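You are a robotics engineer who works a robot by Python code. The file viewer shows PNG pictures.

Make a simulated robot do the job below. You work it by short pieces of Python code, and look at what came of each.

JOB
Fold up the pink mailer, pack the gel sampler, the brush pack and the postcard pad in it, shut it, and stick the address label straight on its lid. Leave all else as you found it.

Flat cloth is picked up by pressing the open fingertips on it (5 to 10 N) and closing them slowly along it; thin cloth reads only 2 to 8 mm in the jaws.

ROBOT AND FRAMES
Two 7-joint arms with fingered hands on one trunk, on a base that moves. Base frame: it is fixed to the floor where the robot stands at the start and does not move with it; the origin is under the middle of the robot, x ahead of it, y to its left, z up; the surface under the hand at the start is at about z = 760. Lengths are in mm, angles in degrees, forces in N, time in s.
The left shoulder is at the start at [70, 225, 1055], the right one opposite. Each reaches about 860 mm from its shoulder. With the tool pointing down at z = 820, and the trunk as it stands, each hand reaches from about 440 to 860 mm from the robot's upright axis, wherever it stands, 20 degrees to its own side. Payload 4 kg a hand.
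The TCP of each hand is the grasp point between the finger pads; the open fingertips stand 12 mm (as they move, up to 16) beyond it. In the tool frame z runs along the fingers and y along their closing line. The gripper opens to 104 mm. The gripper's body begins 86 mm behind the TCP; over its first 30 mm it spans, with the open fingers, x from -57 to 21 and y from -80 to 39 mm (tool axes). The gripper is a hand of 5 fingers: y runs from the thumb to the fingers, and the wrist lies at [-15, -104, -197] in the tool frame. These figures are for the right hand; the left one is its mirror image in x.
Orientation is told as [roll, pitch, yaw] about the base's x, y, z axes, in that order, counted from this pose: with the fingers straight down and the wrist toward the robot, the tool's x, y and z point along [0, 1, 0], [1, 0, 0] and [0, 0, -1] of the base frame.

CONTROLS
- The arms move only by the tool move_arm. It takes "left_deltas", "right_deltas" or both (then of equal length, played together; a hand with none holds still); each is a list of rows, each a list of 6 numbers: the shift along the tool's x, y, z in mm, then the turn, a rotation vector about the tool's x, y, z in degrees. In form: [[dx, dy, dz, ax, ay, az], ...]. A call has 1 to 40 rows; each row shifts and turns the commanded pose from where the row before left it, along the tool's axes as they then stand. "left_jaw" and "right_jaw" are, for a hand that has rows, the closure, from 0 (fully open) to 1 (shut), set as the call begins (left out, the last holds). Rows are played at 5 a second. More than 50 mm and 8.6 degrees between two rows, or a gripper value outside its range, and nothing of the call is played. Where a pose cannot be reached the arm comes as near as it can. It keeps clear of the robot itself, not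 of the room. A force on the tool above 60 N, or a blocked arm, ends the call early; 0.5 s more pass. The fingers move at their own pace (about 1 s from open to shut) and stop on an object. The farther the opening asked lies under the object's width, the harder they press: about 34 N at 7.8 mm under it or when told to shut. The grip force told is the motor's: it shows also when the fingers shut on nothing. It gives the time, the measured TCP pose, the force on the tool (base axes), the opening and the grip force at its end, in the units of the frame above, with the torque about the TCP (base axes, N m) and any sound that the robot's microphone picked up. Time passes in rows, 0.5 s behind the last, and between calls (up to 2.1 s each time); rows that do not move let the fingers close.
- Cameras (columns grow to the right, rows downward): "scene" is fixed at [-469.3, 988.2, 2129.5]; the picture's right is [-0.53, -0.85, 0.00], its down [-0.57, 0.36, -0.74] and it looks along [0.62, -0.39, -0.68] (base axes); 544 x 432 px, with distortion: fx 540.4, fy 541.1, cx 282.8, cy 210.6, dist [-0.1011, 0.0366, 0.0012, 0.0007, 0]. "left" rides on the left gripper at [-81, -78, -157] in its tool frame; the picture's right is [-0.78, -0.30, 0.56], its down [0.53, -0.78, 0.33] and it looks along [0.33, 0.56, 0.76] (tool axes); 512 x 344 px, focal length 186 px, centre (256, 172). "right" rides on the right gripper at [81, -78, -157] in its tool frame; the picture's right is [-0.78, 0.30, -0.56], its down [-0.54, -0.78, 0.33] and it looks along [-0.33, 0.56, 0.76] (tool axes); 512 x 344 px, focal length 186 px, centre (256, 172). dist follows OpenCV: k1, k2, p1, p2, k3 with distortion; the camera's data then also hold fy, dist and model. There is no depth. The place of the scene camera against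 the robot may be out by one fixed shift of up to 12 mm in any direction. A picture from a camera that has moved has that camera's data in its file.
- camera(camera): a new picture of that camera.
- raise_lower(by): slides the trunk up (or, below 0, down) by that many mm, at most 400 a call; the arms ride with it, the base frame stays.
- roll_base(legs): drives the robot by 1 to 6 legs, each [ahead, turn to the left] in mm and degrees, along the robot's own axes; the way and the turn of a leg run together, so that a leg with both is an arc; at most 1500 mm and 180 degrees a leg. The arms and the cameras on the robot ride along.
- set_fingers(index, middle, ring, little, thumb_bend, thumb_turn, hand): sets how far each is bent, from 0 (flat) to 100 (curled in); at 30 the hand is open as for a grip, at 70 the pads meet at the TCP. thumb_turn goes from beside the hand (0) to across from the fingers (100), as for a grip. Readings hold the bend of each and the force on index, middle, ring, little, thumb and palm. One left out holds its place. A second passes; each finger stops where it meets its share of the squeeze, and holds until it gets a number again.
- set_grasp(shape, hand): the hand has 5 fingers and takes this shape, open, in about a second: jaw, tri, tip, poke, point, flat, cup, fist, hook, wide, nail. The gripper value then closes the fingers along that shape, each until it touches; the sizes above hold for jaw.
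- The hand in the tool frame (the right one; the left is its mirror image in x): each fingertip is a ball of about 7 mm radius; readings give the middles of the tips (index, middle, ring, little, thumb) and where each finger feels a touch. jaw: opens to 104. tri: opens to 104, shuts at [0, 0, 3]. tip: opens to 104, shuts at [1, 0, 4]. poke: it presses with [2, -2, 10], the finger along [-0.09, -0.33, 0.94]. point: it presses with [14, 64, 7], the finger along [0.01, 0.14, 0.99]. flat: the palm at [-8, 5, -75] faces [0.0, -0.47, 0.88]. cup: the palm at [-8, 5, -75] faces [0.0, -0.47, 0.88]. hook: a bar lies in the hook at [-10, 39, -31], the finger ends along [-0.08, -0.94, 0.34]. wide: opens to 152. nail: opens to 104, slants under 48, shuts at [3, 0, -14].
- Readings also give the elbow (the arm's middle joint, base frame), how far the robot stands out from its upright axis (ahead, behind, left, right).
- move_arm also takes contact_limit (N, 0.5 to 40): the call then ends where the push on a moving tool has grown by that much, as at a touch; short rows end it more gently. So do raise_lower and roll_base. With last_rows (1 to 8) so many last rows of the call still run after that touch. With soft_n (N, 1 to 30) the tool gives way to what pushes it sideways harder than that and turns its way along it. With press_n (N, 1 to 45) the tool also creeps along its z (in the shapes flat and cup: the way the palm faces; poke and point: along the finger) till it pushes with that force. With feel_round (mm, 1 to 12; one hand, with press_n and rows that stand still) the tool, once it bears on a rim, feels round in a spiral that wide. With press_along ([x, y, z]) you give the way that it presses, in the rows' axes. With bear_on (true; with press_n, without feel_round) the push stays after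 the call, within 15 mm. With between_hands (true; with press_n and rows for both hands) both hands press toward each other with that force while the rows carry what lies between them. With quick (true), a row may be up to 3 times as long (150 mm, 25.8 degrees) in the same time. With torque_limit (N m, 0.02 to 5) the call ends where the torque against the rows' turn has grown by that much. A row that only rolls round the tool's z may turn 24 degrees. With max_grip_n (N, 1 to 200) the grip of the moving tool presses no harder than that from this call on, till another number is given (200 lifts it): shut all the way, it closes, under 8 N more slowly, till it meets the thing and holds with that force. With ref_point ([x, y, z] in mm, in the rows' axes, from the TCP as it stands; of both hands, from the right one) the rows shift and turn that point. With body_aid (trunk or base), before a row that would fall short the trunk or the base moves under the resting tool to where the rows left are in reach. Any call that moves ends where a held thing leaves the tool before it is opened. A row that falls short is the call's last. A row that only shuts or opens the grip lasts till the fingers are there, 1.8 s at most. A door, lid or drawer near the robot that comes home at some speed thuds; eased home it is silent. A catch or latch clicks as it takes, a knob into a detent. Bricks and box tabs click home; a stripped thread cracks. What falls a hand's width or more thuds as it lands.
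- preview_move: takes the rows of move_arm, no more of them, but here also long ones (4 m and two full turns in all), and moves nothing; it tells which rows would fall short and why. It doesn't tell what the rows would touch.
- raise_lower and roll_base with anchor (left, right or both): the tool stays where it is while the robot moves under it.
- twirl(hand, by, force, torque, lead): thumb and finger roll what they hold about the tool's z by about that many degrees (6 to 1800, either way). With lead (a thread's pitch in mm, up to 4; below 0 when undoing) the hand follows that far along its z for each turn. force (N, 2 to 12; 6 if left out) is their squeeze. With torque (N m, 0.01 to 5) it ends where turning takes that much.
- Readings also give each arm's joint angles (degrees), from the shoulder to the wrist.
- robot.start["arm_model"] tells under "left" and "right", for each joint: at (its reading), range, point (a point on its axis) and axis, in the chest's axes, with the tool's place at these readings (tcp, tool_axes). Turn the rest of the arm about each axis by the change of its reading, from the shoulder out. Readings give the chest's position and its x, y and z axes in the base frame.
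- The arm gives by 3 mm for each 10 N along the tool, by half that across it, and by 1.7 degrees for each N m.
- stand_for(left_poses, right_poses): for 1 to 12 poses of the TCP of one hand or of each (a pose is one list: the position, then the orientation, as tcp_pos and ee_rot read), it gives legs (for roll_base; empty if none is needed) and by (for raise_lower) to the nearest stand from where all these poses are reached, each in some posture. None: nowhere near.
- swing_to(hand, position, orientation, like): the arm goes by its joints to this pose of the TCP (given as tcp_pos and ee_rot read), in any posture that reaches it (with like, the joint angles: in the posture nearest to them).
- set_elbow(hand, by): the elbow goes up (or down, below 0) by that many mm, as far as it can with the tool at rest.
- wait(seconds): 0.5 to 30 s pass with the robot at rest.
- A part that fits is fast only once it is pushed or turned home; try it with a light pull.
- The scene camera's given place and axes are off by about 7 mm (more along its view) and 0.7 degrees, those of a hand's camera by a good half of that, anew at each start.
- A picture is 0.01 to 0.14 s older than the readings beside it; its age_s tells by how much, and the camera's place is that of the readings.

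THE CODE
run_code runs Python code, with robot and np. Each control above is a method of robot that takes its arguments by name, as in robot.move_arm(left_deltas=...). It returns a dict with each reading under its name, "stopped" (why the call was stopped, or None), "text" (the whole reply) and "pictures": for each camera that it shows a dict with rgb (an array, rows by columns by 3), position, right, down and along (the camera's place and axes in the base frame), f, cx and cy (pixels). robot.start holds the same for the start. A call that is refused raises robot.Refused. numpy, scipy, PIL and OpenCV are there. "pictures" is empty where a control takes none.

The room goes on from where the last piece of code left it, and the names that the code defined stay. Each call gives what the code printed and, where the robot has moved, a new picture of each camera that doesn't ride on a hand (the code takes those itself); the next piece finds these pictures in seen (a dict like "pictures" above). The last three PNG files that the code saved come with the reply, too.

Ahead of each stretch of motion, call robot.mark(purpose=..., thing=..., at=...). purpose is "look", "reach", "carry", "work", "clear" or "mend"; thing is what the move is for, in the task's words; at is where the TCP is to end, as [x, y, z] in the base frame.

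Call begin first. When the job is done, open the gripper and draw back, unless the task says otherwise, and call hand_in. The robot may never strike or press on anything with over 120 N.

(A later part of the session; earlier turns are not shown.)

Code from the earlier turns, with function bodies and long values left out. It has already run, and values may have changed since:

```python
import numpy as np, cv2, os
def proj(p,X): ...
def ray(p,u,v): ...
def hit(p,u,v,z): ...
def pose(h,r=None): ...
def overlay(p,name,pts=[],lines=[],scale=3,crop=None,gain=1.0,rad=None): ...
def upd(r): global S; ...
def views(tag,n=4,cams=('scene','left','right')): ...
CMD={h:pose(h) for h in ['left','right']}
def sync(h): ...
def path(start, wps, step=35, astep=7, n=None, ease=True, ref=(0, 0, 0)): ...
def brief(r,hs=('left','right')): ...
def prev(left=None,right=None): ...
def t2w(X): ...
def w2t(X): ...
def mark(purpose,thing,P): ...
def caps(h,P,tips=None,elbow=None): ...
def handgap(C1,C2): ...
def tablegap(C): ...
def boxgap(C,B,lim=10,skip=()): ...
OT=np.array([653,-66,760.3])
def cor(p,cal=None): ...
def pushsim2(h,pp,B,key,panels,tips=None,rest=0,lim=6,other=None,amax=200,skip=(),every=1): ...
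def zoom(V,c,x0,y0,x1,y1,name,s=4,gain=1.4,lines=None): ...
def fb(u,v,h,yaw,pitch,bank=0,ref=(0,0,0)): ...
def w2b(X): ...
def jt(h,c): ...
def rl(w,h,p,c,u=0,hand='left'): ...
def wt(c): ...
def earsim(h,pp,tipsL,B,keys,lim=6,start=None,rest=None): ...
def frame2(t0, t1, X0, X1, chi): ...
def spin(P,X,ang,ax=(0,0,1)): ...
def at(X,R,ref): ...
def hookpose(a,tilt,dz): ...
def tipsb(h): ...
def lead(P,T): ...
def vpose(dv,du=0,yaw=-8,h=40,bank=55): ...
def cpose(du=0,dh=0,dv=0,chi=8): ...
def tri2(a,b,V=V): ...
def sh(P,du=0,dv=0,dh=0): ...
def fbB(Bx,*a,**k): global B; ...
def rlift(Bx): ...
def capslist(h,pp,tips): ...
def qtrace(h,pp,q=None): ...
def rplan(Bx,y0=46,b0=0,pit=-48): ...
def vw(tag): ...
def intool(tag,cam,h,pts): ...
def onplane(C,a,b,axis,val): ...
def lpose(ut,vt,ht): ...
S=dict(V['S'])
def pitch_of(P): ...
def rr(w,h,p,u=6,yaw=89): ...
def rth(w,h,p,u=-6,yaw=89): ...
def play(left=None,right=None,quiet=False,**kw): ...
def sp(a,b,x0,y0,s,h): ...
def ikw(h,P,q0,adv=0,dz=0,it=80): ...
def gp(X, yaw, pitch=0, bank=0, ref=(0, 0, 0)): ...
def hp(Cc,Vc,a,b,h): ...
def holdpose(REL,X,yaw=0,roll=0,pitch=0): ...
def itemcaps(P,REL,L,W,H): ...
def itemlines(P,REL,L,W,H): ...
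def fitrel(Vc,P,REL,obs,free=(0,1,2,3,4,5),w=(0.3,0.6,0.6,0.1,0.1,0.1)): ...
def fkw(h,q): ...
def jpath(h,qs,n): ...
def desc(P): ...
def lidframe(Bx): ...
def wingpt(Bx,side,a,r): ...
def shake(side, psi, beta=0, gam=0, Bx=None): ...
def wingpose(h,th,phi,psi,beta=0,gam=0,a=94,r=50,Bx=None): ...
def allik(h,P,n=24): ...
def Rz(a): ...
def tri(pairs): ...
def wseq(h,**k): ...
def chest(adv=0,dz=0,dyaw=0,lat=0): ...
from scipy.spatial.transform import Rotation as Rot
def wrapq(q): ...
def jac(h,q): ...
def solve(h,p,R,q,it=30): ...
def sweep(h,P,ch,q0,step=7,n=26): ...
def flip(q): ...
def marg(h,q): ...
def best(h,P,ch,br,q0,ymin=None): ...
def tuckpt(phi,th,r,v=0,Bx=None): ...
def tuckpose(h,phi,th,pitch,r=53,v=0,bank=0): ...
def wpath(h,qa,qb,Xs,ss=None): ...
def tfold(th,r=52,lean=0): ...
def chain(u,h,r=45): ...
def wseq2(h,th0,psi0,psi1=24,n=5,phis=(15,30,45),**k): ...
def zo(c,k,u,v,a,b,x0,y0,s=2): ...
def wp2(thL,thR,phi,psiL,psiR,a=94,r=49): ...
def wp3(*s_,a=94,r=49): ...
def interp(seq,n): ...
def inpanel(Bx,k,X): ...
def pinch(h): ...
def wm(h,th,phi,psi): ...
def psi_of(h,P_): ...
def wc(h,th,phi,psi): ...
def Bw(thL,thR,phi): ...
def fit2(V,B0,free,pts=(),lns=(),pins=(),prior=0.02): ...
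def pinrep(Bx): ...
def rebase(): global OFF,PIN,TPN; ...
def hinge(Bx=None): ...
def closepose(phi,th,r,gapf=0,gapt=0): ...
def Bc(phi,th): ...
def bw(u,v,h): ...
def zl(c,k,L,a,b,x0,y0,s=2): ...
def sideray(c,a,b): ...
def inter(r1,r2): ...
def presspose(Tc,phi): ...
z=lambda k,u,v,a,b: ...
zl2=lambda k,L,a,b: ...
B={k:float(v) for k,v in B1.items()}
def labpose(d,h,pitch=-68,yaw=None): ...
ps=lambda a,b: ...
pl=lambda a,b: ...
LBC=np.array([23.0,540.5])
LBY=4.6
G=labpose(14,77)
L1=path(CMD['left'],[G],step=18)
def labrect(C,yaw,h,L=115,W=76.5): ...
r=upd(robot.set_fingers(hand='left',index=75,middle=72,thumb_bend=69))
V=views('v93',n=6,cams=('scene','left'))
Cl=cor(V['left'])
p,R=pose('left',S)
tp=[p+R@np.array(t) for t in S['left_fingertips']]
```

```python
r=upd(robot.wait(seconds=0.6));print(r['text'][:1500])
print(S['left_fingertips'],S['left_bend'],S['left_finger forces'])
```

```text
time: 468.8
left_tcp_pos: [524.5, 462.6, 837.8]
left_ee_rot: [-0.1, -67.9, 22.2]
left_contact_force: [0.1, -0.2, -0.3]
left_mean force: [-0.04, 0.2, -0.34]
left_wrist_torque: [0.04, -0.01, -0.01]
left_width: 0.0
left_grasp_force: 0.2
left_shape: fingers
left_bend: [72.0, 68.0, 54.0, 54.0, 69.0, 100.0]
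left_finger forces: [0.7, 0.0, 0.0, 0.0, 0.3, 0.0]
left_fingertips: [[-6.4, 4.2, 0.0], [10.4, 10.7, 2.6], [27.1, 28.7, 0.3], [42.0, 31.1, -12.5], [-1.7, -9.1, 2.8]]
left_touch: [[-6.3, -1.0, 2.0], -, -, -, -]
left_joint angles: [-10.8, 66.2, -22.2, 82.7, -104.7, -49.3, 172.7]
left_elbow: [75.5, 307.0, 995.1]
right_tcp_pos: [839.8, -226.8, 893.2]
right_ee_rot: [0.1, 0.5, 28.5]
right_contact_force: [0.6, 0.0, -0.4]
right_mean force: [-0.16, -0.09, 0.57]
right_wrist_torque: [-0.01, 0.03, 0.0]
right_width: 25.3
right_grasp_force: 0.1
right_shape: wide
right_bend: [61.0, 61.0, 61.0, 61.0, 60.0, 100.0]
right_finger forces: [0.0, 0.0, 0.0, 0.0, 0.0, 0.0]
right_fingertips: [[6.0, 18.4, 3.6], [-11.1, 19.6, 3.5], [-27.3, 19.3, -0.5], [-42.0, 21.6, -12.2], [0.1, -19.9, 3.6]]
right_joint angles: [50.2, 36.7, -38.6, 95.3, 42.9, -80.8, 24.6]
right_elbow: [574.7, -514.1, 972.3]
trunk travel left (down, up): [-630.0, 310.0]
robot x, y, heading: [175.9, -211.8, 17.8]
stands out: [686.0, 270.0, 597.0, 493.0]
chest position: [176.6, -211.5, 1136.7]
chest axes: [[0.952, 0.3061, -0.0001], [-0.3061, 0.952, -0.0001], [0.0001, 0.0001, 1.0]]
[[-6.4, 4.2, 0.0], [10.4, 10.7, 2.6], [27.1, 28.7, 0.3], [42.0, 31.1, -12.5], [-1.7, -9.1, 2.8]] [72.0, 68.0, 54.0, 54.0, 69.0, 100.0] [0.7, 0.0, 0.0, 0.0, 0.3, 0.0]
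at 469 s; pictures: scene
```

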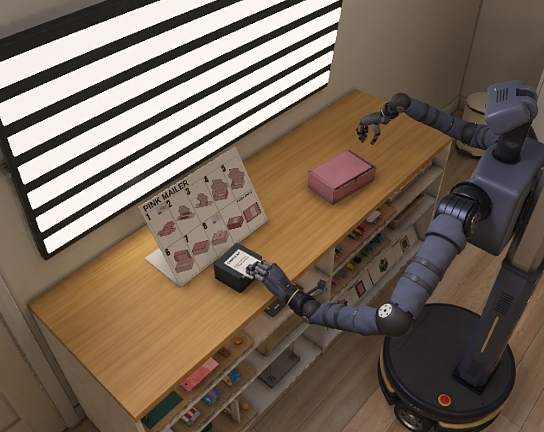

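```python
r=upd(robot.wait(seconds=1.0))
print(S['left_fingertips'],S['left_bend'],S['left_finger forces'],S['left_touch'],S['left_mean force'])
V=views('v94',n=6,cams=('scene','left'))
Cl=cor(V['left'])
p,R=pose('left',S);tp=[p+R@np.array(t) for t in S['left_fingertips']]
print([w2t(t).round(1).tolist() for t in tp])
overlay(Cl,'/tmp/a.png',pts=tp,lines=[],scale=9,crop=(220,150,350,250),rad=7,gain=2.0)
overlay(cor(V['scene']),'/tmp/b.png',pts=tp,lines=[labrect(LBC,LBY,75)],scale=12,crop=(208,236,290,300),rad=7)
```

```text
[[-5.9, 1.1, -0.6], [11.0, 3.0, -0.6], [27.1, 28.7, 0.3], [42.0, 31.1, -12.5], [-0.6, -11.0, 2.8]] [73.0, 72.0, 54.0, 54.0, 67.0, 100.0] [4.5, 0.2, 0.0, 0.0, 2.1, 0.0] [[-5.8, -4.0, 1.3], None, None, None, [-0.4, -4.5, -1.8]] [0.72, -0.11, 1.09]
[[34.4, 536.0, 79.4], [33.7, 552.9, 81.2], [42.7, 569.8, 104.7], [30.4, 583.7, 111.7], [32.6, 541.1, 67.0]]
at 470 s; pictures: scene, a.png, b.png
```

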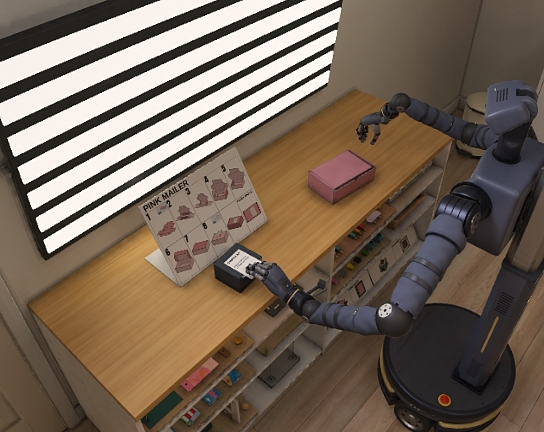

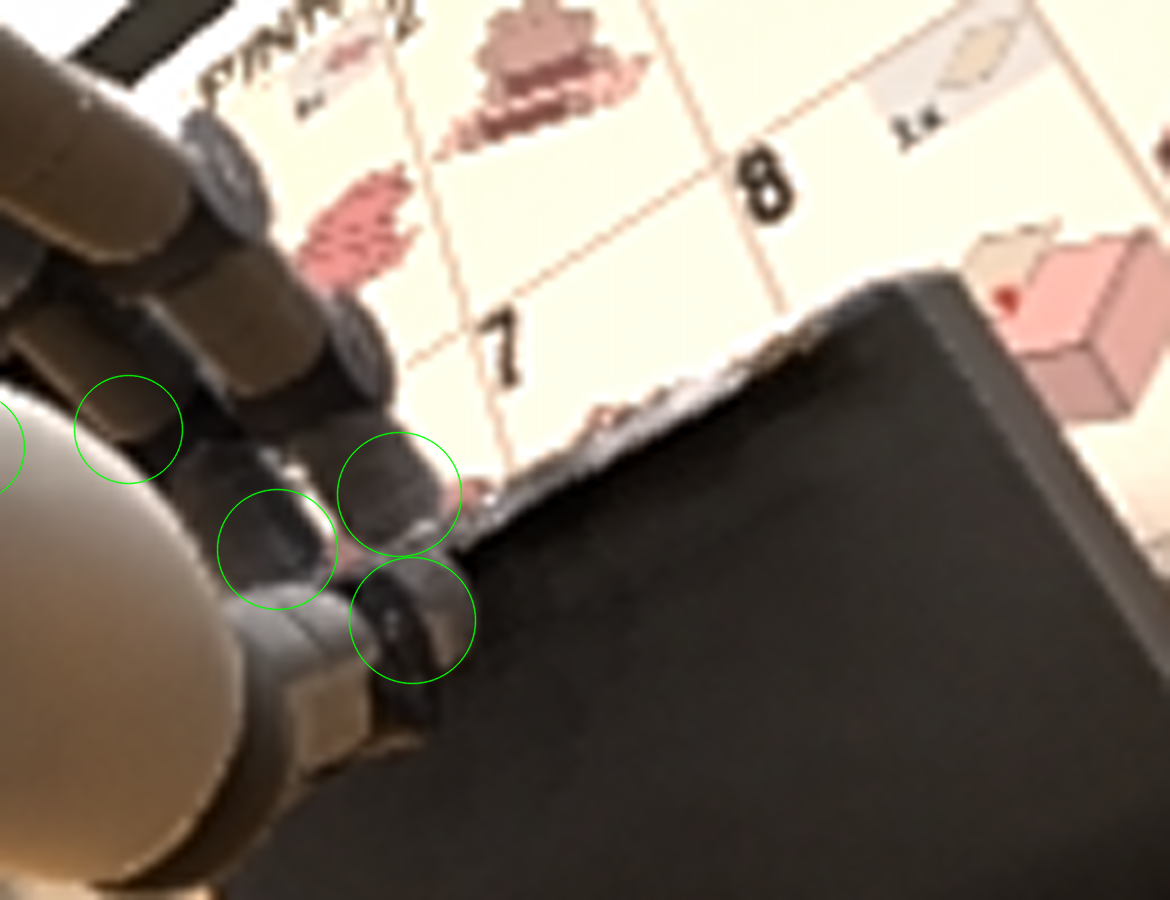

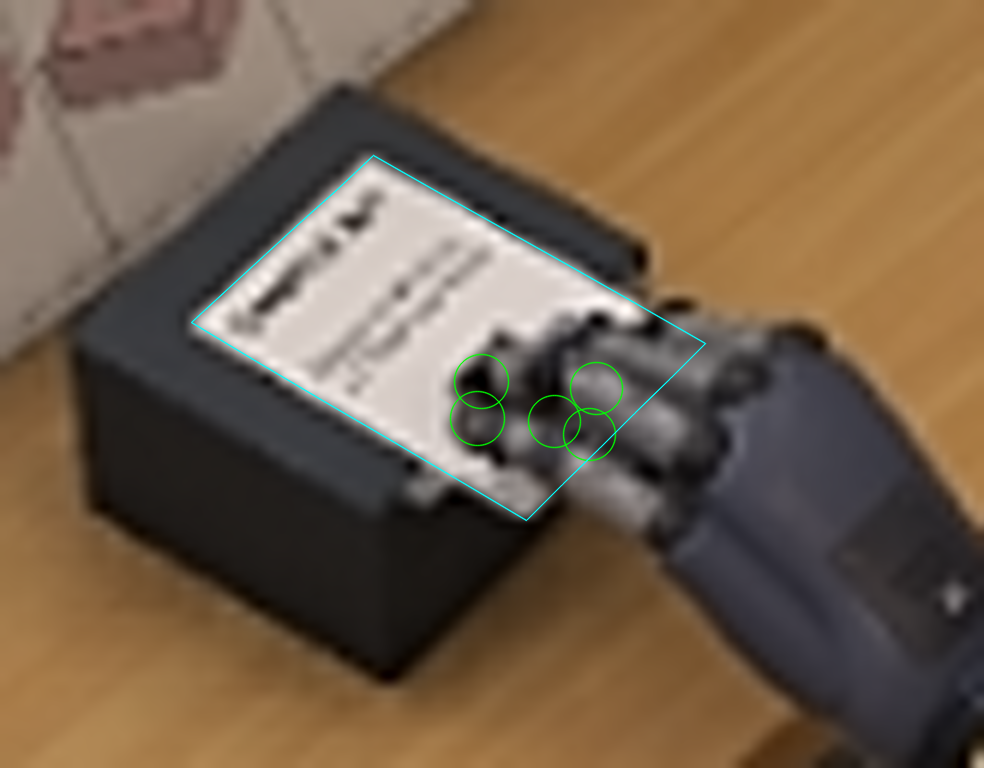

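```python
r=upd(robot.set_fingers(hand='left',middle=73,thumb_bend=70))
print(S['left_fingertips'],S['left_bend'],S['left_finger forces'],S['left_touch'],S['left_mean force'])
ff=S['left_finger forces']
if ff[4]>2.5:
    U1=labpose(8,100)
    mark('carry','address label',fb(-42,-18.5,120,0,-68,0,ref=(0,0,3)))
    r=play(path(CMD['left'],[labpose(13.5,84),U1],n=7),contact_limit=6)
    print(S['left_fingertips'],S['left_bend'],S['left_finger forces'],S['left_touch'],S.get('sound'))
V=views('v95',n=6,cams=('scene','left'))
Cl=cor(V['left'])
p,R=pose('left',S);tp=[p+R@np.array(t) for t in S['left_fingertips']]
overlay(Cl,'/tmp/a.png',pts=tp,lines=[],scale=7,crop=(200,130,380,270),rad=7,gain=1.3)
overlay(cor(V['scene']),'/tmp/b.png',pts=tp,lines=[labrect(LBC,LBY,75)],scale=12,crop=(208,230,290,300),rad=7)
```

```text
[[-5.9, 1.1, -0.6], [9.7, 1.6, -1.2], [27.1, 28.7, 0.3], [42.0, 31.1, -12.5], [0.9, -9.7, 4.0]] [73.0, 73.0, 54.0, 54.0, 71.0, 100.0] [3.9, 3.6, 0.1, 0.1, 3.4, 0.0] [[-5.8, -4.0, 1.1], [12.7, -1.8, 4.9], None, None, [1.0, -5.4, -2.9]] [0.96, -1.41, 2.13]
t 472.4 stopped None
  left tcp [520.6 459.4 861.8] T [ 28.9 541.1 101.5] err [0.7 0.1 0.4] 0.3 F [-1.  -0.4  0.6] w 0.0 ff [3.0, 2.2, 0.0, 0.0, 4.9, 0.0] q [-16, 70, -19, 88, -100, -50, 170]
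  right tcp [ 838.5 -225.6  893.8] T [ 130.  -207.3  133.5] err [ 0.6  0.  -1.5] 0.5 F [0.4 0.2 0.3] w 25.3 ff [0.1, 0.0, 0.0, 0.1, 0.0, 0.0] q [50, 37, -39, 95, 43, -81, 25]
   left_touch [[-3.9, -7.3, -2.0], [10.5, -2.9, 1.1], None, None, [1.5, -6.4, -0.4]]
   left joints allow a turn about the tool's z of [80.0, -220.0]
[[-5.7, -1.8, -2.1], [10.8, 2.0, -1.2], [27.1, 28.7, 0.3], [42.0, 31.1, -12.5], [4.2, -10.8, 3.8]] [74.0, 73.0, 54.0, 54.0, 70.0, 100.0] [3.0, 2.2, 0.0, 0.0, 4.9, 0.0] [[-3.9, -7.3, -2.0], [10.5, -2.9, 1.1], None, None, [1.5, -6.4, -0.4]] None
at 472 s; pictures: scene, a.png, b.png
```

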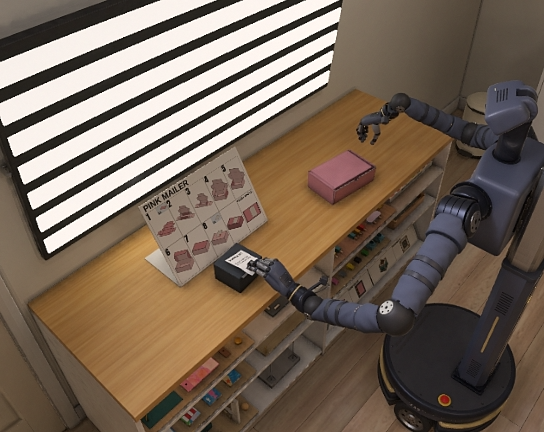

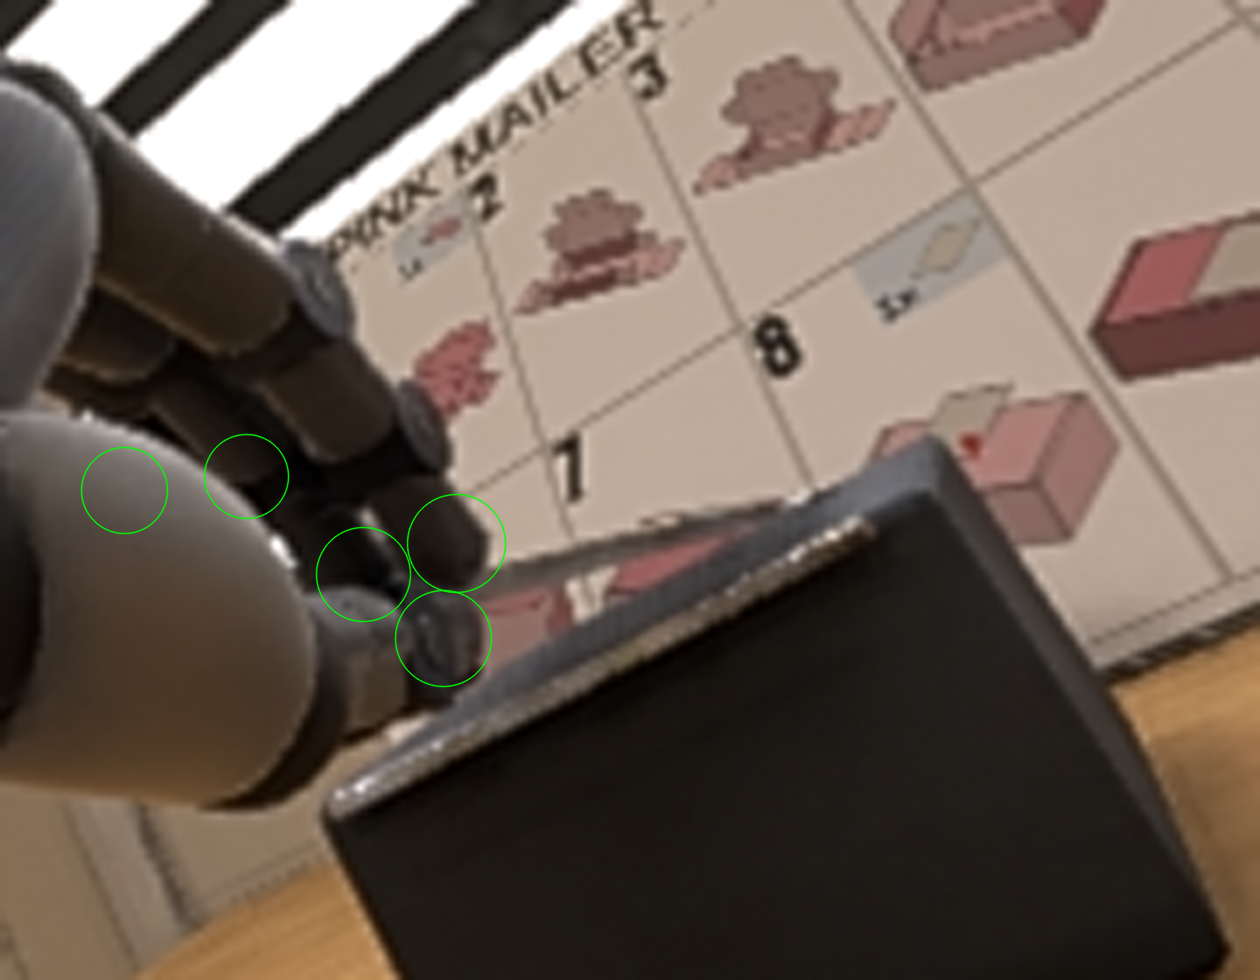

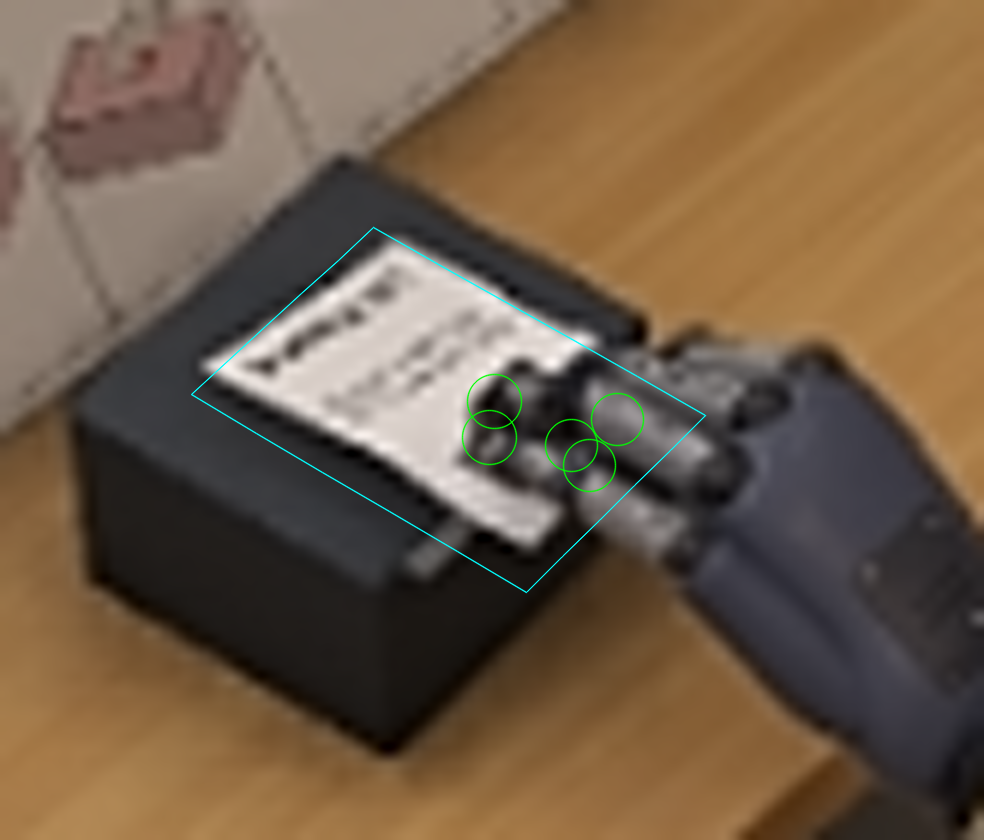

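```python
from scipy.optimize import least_squares
LL,LW=115.,76.5
def labcorn(x):
    # x: near-edge middle (table), yaw, pitch(down +), roll(left up +)
    Rl=Rot.from_euler('ZYX',x[3:6],degrees=True).as_matrix()
    return {k:t2w(np.array(x[:3])+Rl@np.array(v)) for k,v in dict(nl=(0,LW/2,0),nr=(0,-LW/2,0),fl=(LL,LW/2,0),fr=(LL,-LW/2,0)).items()},Rl
def lablines(x):
    c,_=labcorn(x);return [[c[k] for k in ('nl','nr','fr','fl','nl')]]
def labfit(x0,obs,lns=[],plane=None):
    def res(x):
        c,Rl=labcorn(x);r=[]
        for C,k,uv in obs: r+=list(proj(C,c[k])-uv)
        for C,(k1,k2),uv in lns:
            a=ray(C,*uv);n=np.cross(c[k1]-C['position'],c[k2]-C['position']);n/=np.linalg.norm(n);r.append(a@n*C['f'])
        if plane is not None: r.append(0.5*(np.array(plane)-x[:3])@Rl[:,2])
        return r
    o=least_squares(res,x0);return o.x,np.round(o.fun,1)
Cs=cor(V['scene']);dp=lambda a,b,x0,y0,s:np.array([(a+.5)/s-.5+x0,(b+.5)/s-.5+y0])
pin=w2t(p+R@np.array([1.5,-5.5,0.5]))
x,e=labfit([17,540,97,4.6,8,12],[(Cs,'fl',dp(198,367,208,230,12)),(Cs,'fr',dp(398,236,208,230,12)),(Cs,'nl',dp(530,552,208,230,12)),(Cl,'fr',dp(812,492,200,130,7))],plane=pin)
print(x.round(1),e,{k:w2t(v).round(0).tolist() for k,v in labcorn(x)[0].items()},pin)
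overlay(Cl,'/tmp/a.png',lines=lablines(x),scale=7,crop=(200,130,380,270),gain=1.3)
HV=fb(-45,-18.5,150,0,-68,-12,ref=(0,0,3))
Lc=path(CMD['left'],[gp([18,520,140],4,-68,-2,ref=(0,0,3)),gp([35,300,158],-2,-68,-8,ref=(0,0,3)),HV],step=42)
prev(Lc)
print(handgap(caps('left',HV),caps('right',pose('right',S),elbow=S['right_elbow'])))
```

```text
[ 14.3 546.2  97.6   2.6   6.5   9.1] [ 0.3  0.3 -0.1  0.5 -0.3 -0.6 -0.1 -0.3  0.4] {'nl': [13.0, 584.0, 104.0], 'nr': [15.0, 508.0, 92.0], 'fl': [127.0, 589.0, 91.0], 'fr': [129.0, 514.0, 79.0]} [ 27.2 542.4  96.2]
preview 19 rows: every row is in reach
left fingertips at the last pose, as now bent (base frame): [[757.0, -110.0, 911.0], [757.0, -92.0, 911.0], [765.0, -70.0, 931.0], [752.0, -56.0, 934.0], [758.0, -102.0, 898.0]]
(np.float64(93.6), 'palm', 'cam')
at 472 s; pictures: scene, a.png
```

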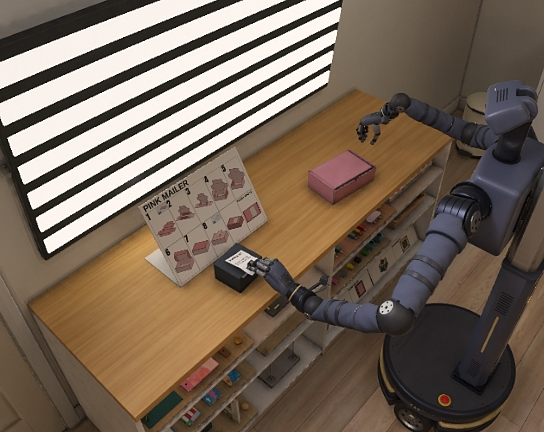

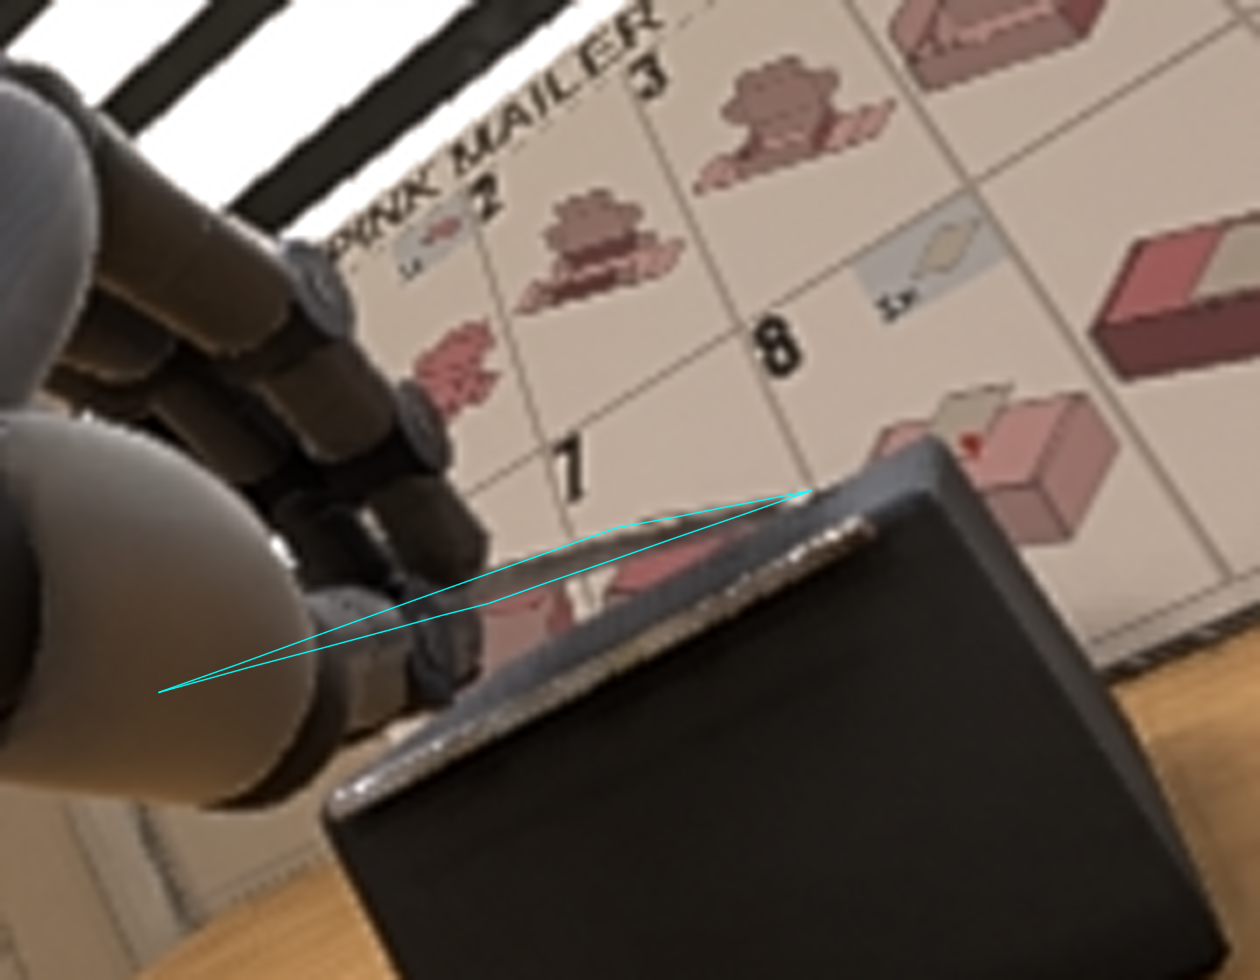

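```python
HV=fb(-42,-20,135,1,-68,-10,ref=(0,0,3))
Lc=path(CMD['left'],[gp([20,515,135],4,-68,-1.5,ref=(0,0,3)),gp([45,290,152],-1,-68,-6,ref=(0,0,3)),HV],step=38)
mark('carry','address label',HV)
r=play(Lc)
print(S['left_fingertips'],S['left_bend'],S['left_finger forces'],S['left_touch'],S.get('sound'))
V=views('v96',n=8)
Cs,Cl,Cr=[cor(V[c]) for c in ('scene','left','right')]
lid=[[bw(u,v,73.5) for u,v in ((73,102),(73,-102),(-61,-102),(-61,102),(73,102))]]
overlay(Cr,'/tmp/a.png',lines=lid,scale=2.6,gain=1.0)
overlay(Cs,'/tmp/b.png',lines=lid,scale=10,crop=(295,135,395,215))
overlay(Cl,'/tmp/c.png',lines=lid,scale=6,crop=(200,120,420,280),gain=1.3)
```

```text
t 476.9 stopped None
  left tcp [ 761.4 -104.4  897. ] T [ 92.2 -68.7 136.7] err [1.9 0.8 0.6] 0.4 F [ 0.1 -0.1  0.2] w 0.0 ff [2.8, 2.2, 0.1, 0.0, 4.1, 0.0] q [20, 1, -54, 91, -83, -49, 98]
  right tcp [ 838.7 -227.5  893.5] T [ 129.6 -209.2  133.2] err [ 0.3 -1.9 -1.8] 0.5 F [-0.1  0.1 -0.6] w 25.3 ff [0.0, 0.0, 0.0, 0.0, 0.1, 0.1] q [50, 37, -38, 96, 43, -81, 25]
   left_touch [[-4.5, -8.2, -0.8], [10.4, -3.8, 1.0], None, None, [1.6, -6.3, 0.0]]
   left joints allow a turn about the tool's z of [160.0, -20.0]
[[-5.2, -3.3, -2.1], [10.8, 2.0, -1.2], [27.1, 28.7, 0.3], [42.0, 31.1, -12.5], [4.2, -10.8, 3.8]] [74.0, 73.0, 54.0, 54.0, 70.0, 100.0] [2.8, 2.2, 0.1, 0.0, 4.1, 0.0] [[-4.5, -8.2, -0.8], [10.4, -3.8, 1.0], None, None, [1.6, -6.3, 0.0]] None
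at 477 s; pictures: scene, a.png, b.png, c.png
```

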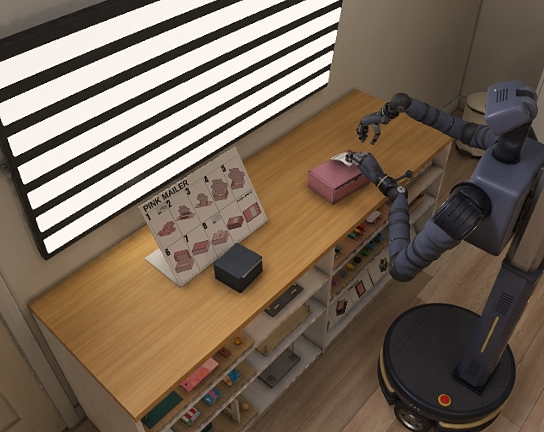

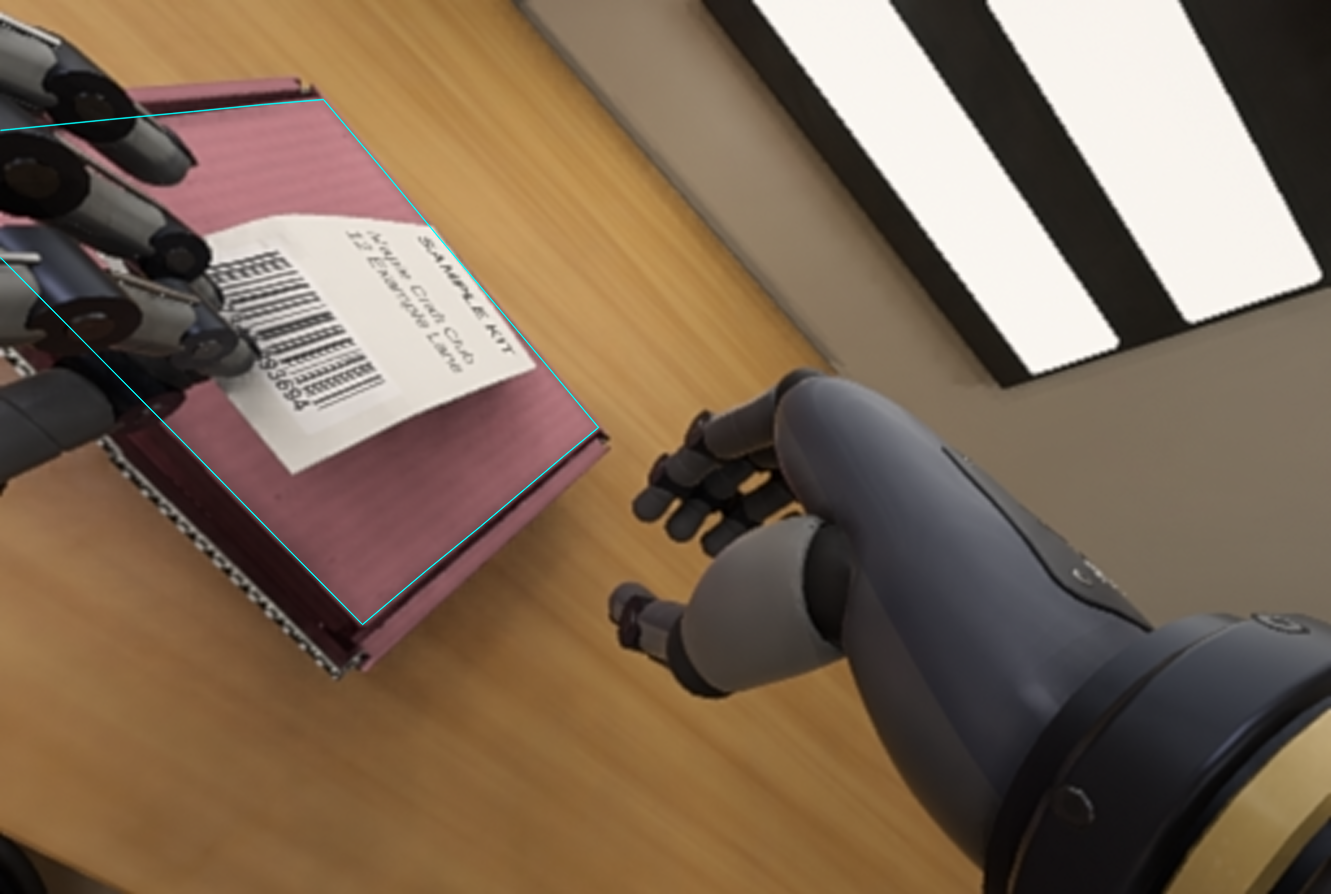

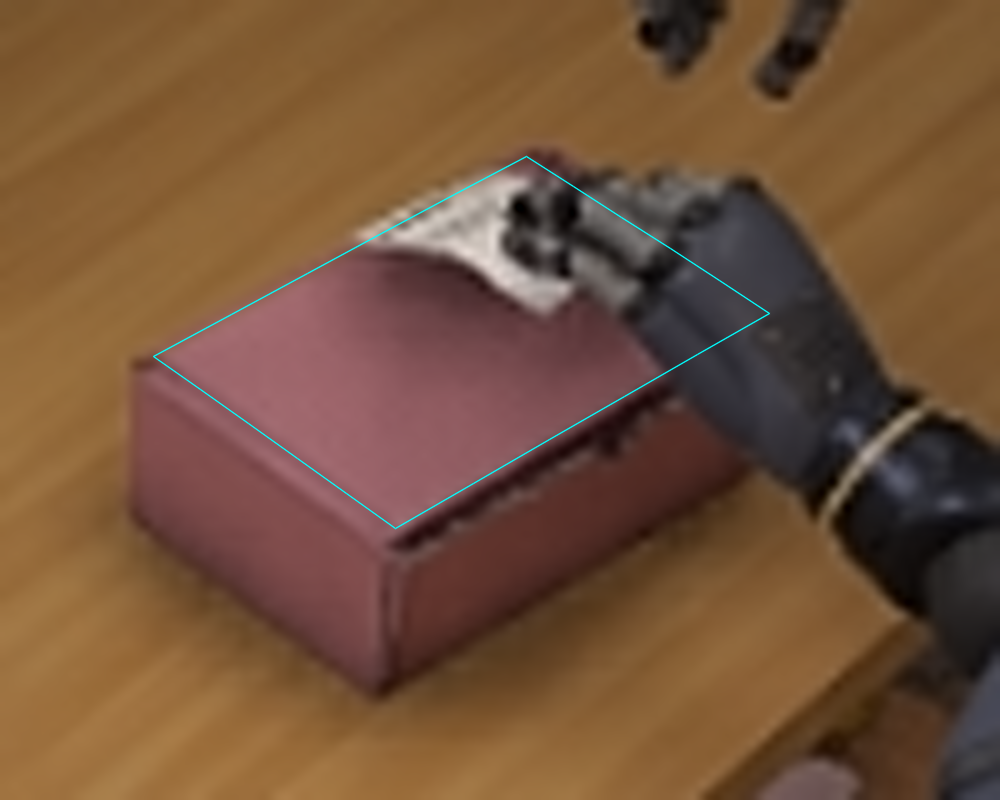

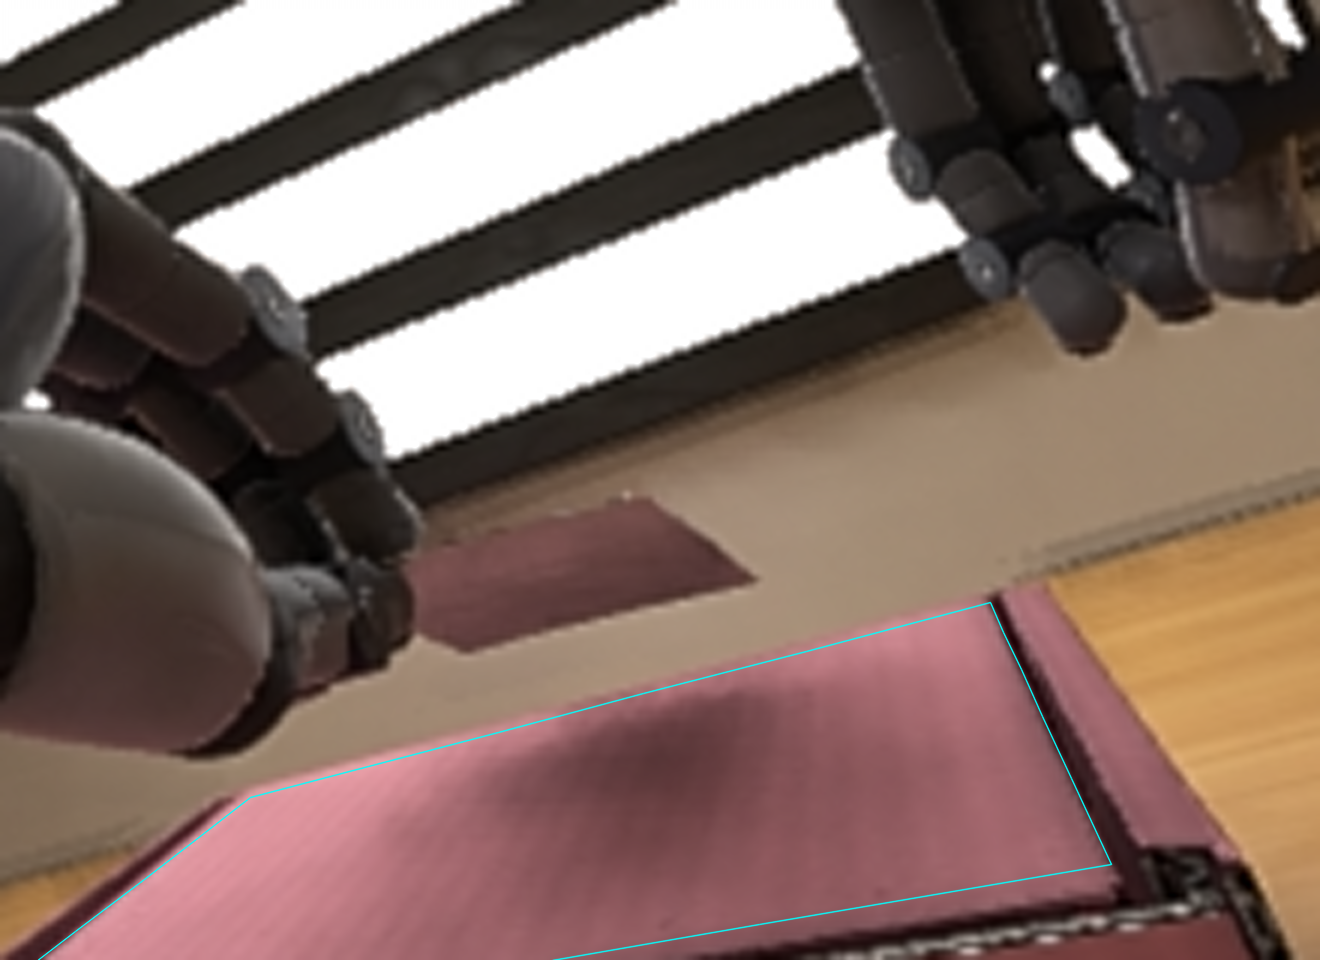

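```python
overlay(Cr,'/tmp/a.png',scale=7,crop=(25,65,235,200),gain=1.0)
overlay(Cl,'/tmp/c.png',scale=12,crop=(255,190,345,245),gain=1.6)
fr_=lambda a,b:dp(a,b,0,0,2.6);fl_=lambda a,b:dp(a,b,200,120,6);fs_=lambda a,b:dp(a,b,295,135,10)
for n,ob in (('fl',[(Cr,fr_(430,227)),(Cl,fl_(468,653))]),('fr',[(Cr,fr_(536,367)),(Cl,fl_(759,579))]),('fl3',[(Cr,fr_(430,227)),(Cl,fl_(468,653)),(Cs,fs_(352,243))])):
    X,e=tri(ob);print(n,np.round(w2b(X),1),np.round(e,1))
for h in (125,130,135):
    print(h,'nr',np.round(w2b(hit(Cr,*fr_(294,473),OT[2]+h)),1),'nl',np.round(w2b(hit(Cs,*fs_(550,316),OT[2]+h)),1))
p,R=pose('left',S);print('pinch',np.round(w2b(p+R@np.array([1.5,-6,0])),1))
print('lid corners R cam',[np.round(w2b(hit(Cr,*fr_(*a),OT[2]+73.5)),1) for a in ((322,100),(598,428),(363,626))])
```

```text
fl [56.  13.3 97.6] [0.2 0.2]
fr [ 52.5 -61.5  95.5] [0.9 0.9]
fl3 [56.2 13.8 96.7] [0.5 0.9 1.3]
125 nr [-51.7 -57.8 125. ] nl [-51.3  16.6 125. ]
130 nr [-52.5 -59.1 130. ] nl [-55.5  21.5 130. ]
135 nr [-53.3 -60.4 135. ] nl [-59.8  26.4 135. ]
pinch [-45.3 -18.3 131. ]
lid corners R cam [array([ 72.3, 101.4,  73.5]), array([  72.6, -102.3,   73.5]), array([ -61.2, -103. ,   73.5])]
at 477 s; pictures: a.png, c.png
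```

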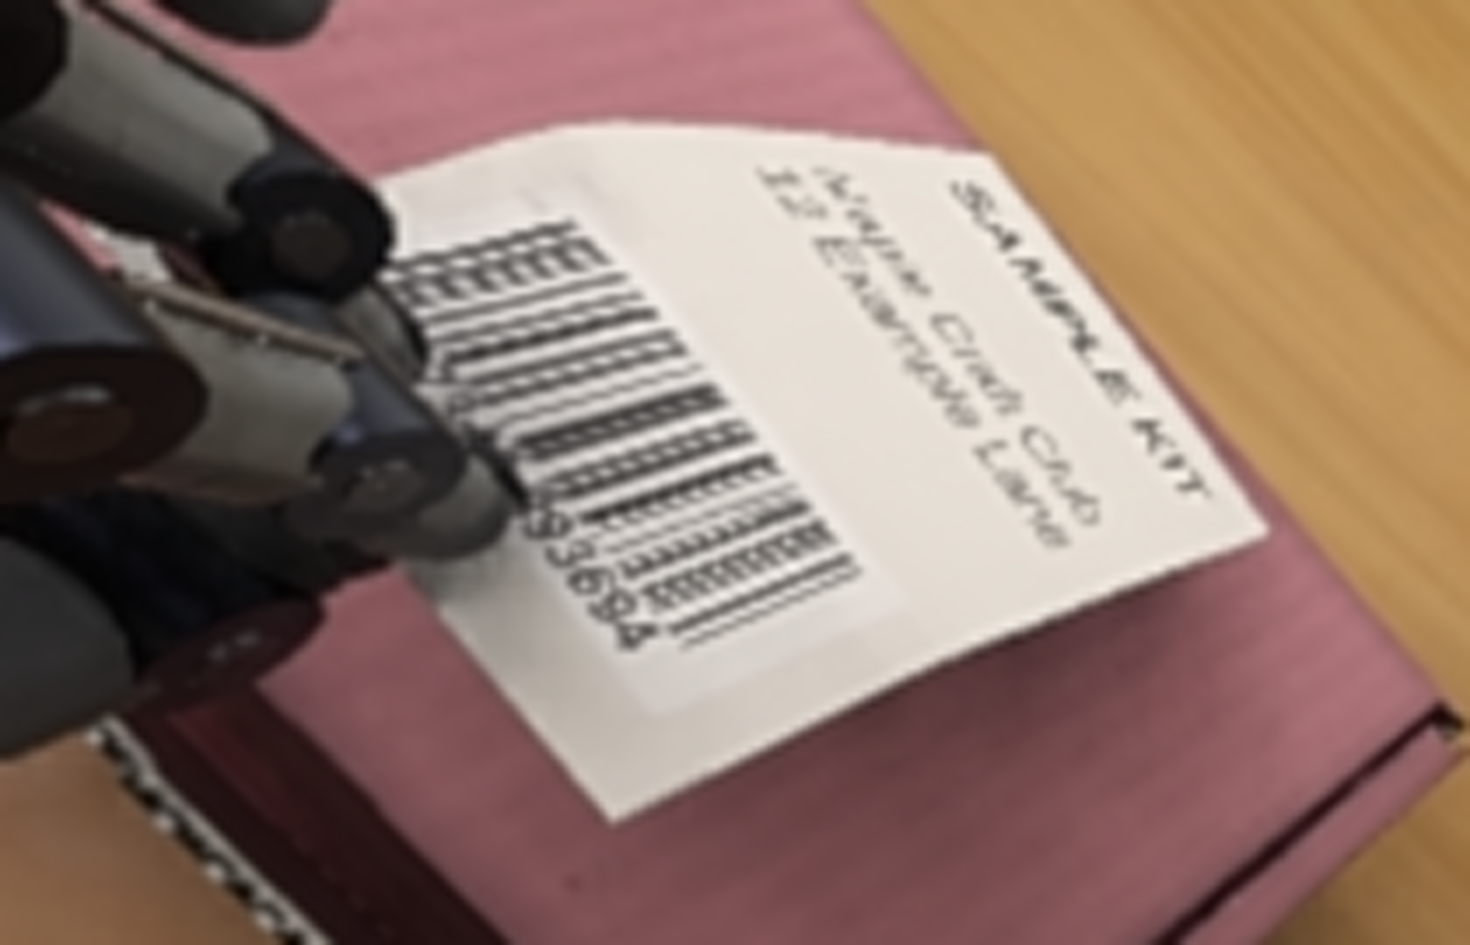

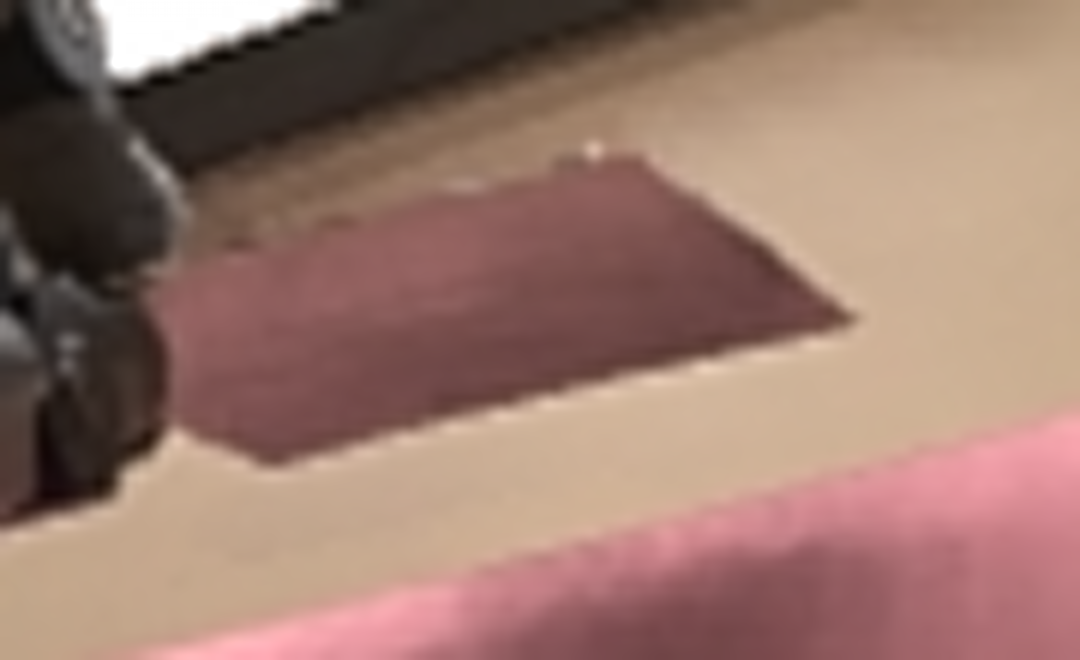

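```python
def lab_model(x,Ltot=114.5,n=60):
    # x: u,v,h of near-edge middle (box frame), yaw, roll, p0, s0, p1, p2, W
    u,v,h,yaw,roll,p0,s0,p1,p2,W=x
    s=np.linspace(0,Ltot,n+1);sm=(s[1:]+s[:-1])/2
    t=np.clip((sm-s0)/(Ltot-s0),0,1);on=np.clip((sm-s0)/2+0.5,0,1)
    ang=np.radians(p0+on*(p1+(p2-p1)*(1-(1-t)**2)))
    ds=Ltot/n;cx=np.r_[0,np.cumsum(np.cos(ang))*ds];cz=-np.r_[0,np.cumsum(np.sin(ang))*ds]
    Rl=Rot.from_euler('ZX',[yaw,roll],degrees=True).as_matrix();out={}
    for k,sg in (('L',1),('R',-1)):
        Q=np.c_[cx,np.full(n+1,sg*W/2),cz]@Rl.T+[u,v,h];out[k+'b']=Q;out[k]=np.array([bw(*q) for q in Q])
    out['N']=np.linspace(out['L'][0],out['R'][0],20);out['F']=np.linspace(out['L'][-1],out['R'][-1],20)
    return out
def pdist(C,Wp,uv):
    q=proj(C,Wp);a=q[:-1];b=q[1:];d=b-a;t=np.clip(((uv-a)*d).sum(1)/(d*d).sum(1),0,1);e=uv-(a+d*t[:,None]);i=np.argmin((e*e).sum(1))
    return (d[i,0]*e[i,1]-d[i,1]*e[i,0])/np.linalg.norm(d[i])
def lab_fit(x0,corn,edges,extra=None):
    def res(x):
        M=lab_model(x);c=dict(nl=M['L'][0],nr=M['R'][0],fl=M['L'][-1],fr=M['R'][-1]);r=[]
        for C,k,uv,w in corn: r+=list(w*(proj(C,c[k])-uv))
        for C,k,uv in edges: r.append(pdist(C,M[k],uv))
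        r.append((x[9]-76.2)*0.5)
        if extra: r+=list(extra(x,M))
        return r
    o=least_squares(res,x0);return o.x,np.round(o.fun,1)
a7=lambda a,b:dp(a,b,25,65,7);c12=lambda a,b:dp(a,b,255,190,12)
corn=[(Cr,'fl',a7(993,155),1),(Cr,'fr',a7(1270,530),1),(Cr,'nr',a7(612,826),1),(Cl,'fr',c12(860,319),1),(Cl,'fl',c12(275,466),1),(Cs,'nl',fs_(550,316),0.7),(Cs,'fl',fs_(352,243),0.7)]
edges=[(Cr,'L',a7(*a)) for a in ((385,178),(480,150),(565,125),(620,121),(740,125),(860,137))]+[(Cr,'R',a7(*a)) for a in ((760,750),(935,662),(1010,632),(1140,578))]+[(Cr,'N',a7(*a)) for a in ((500,680),(405,563))]+[(Cl,'R',c12(*a)) for a in ((640,155),(770,248))]
XL,e=lab_fit([-53,-21,130,-2,1.5,0,45,20,35,76.2],corn,edges)
M=lab_model(XL);print(XL.round(1),e)
for k in ('Lb','Rb'): print(M[k][::10].round(1).tolist())
overlay(Cr,'/tmp/a.png',lines=[list(M[k][::3]) for k in 'LR']+[[M[k][0],M[k][-1]] for k in 'NF'],scale=7,crop=(25,65,235,200),gain=1.0)
```

```text
[-50.4 -21.7 125.6  -2.    2.1   0.8  55.3  36.5  24.5  73.6] [ 0.2  0.7  0.4 -0.9  1.6  0.   0.7  0.2  1.2 -0.2 -0.1 -0.6 -0.  -0.5
  1.9  0.5 -0.6  0.3  0.3 -1.2 -0.5  0.2  1.4  1.  -0.6 -1.4 -1.5  1.
 -1.3]
[[-49.1, 15.0, 126.9], [-30.0, 14.4, 126.6], [-11.0, 13.7, 126.4], [7.7, 13.1, 124.9], [23.7, 12.9, 114.5], [40.5, 12.7, 105.5], [57.7, 12.4, 97.2]]
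[[-51.7, -58.5, 124.3], [-32.6, -59.1, 124.0], [-13.5, -59.8, 123.7], [5.2, -60.4, 122.3], [21.1, -60.5, 111.8], [37.9, -60.8, 102.8], [55.1, -61.1, 94.6]]
at 477 s; pictures: a.png
```

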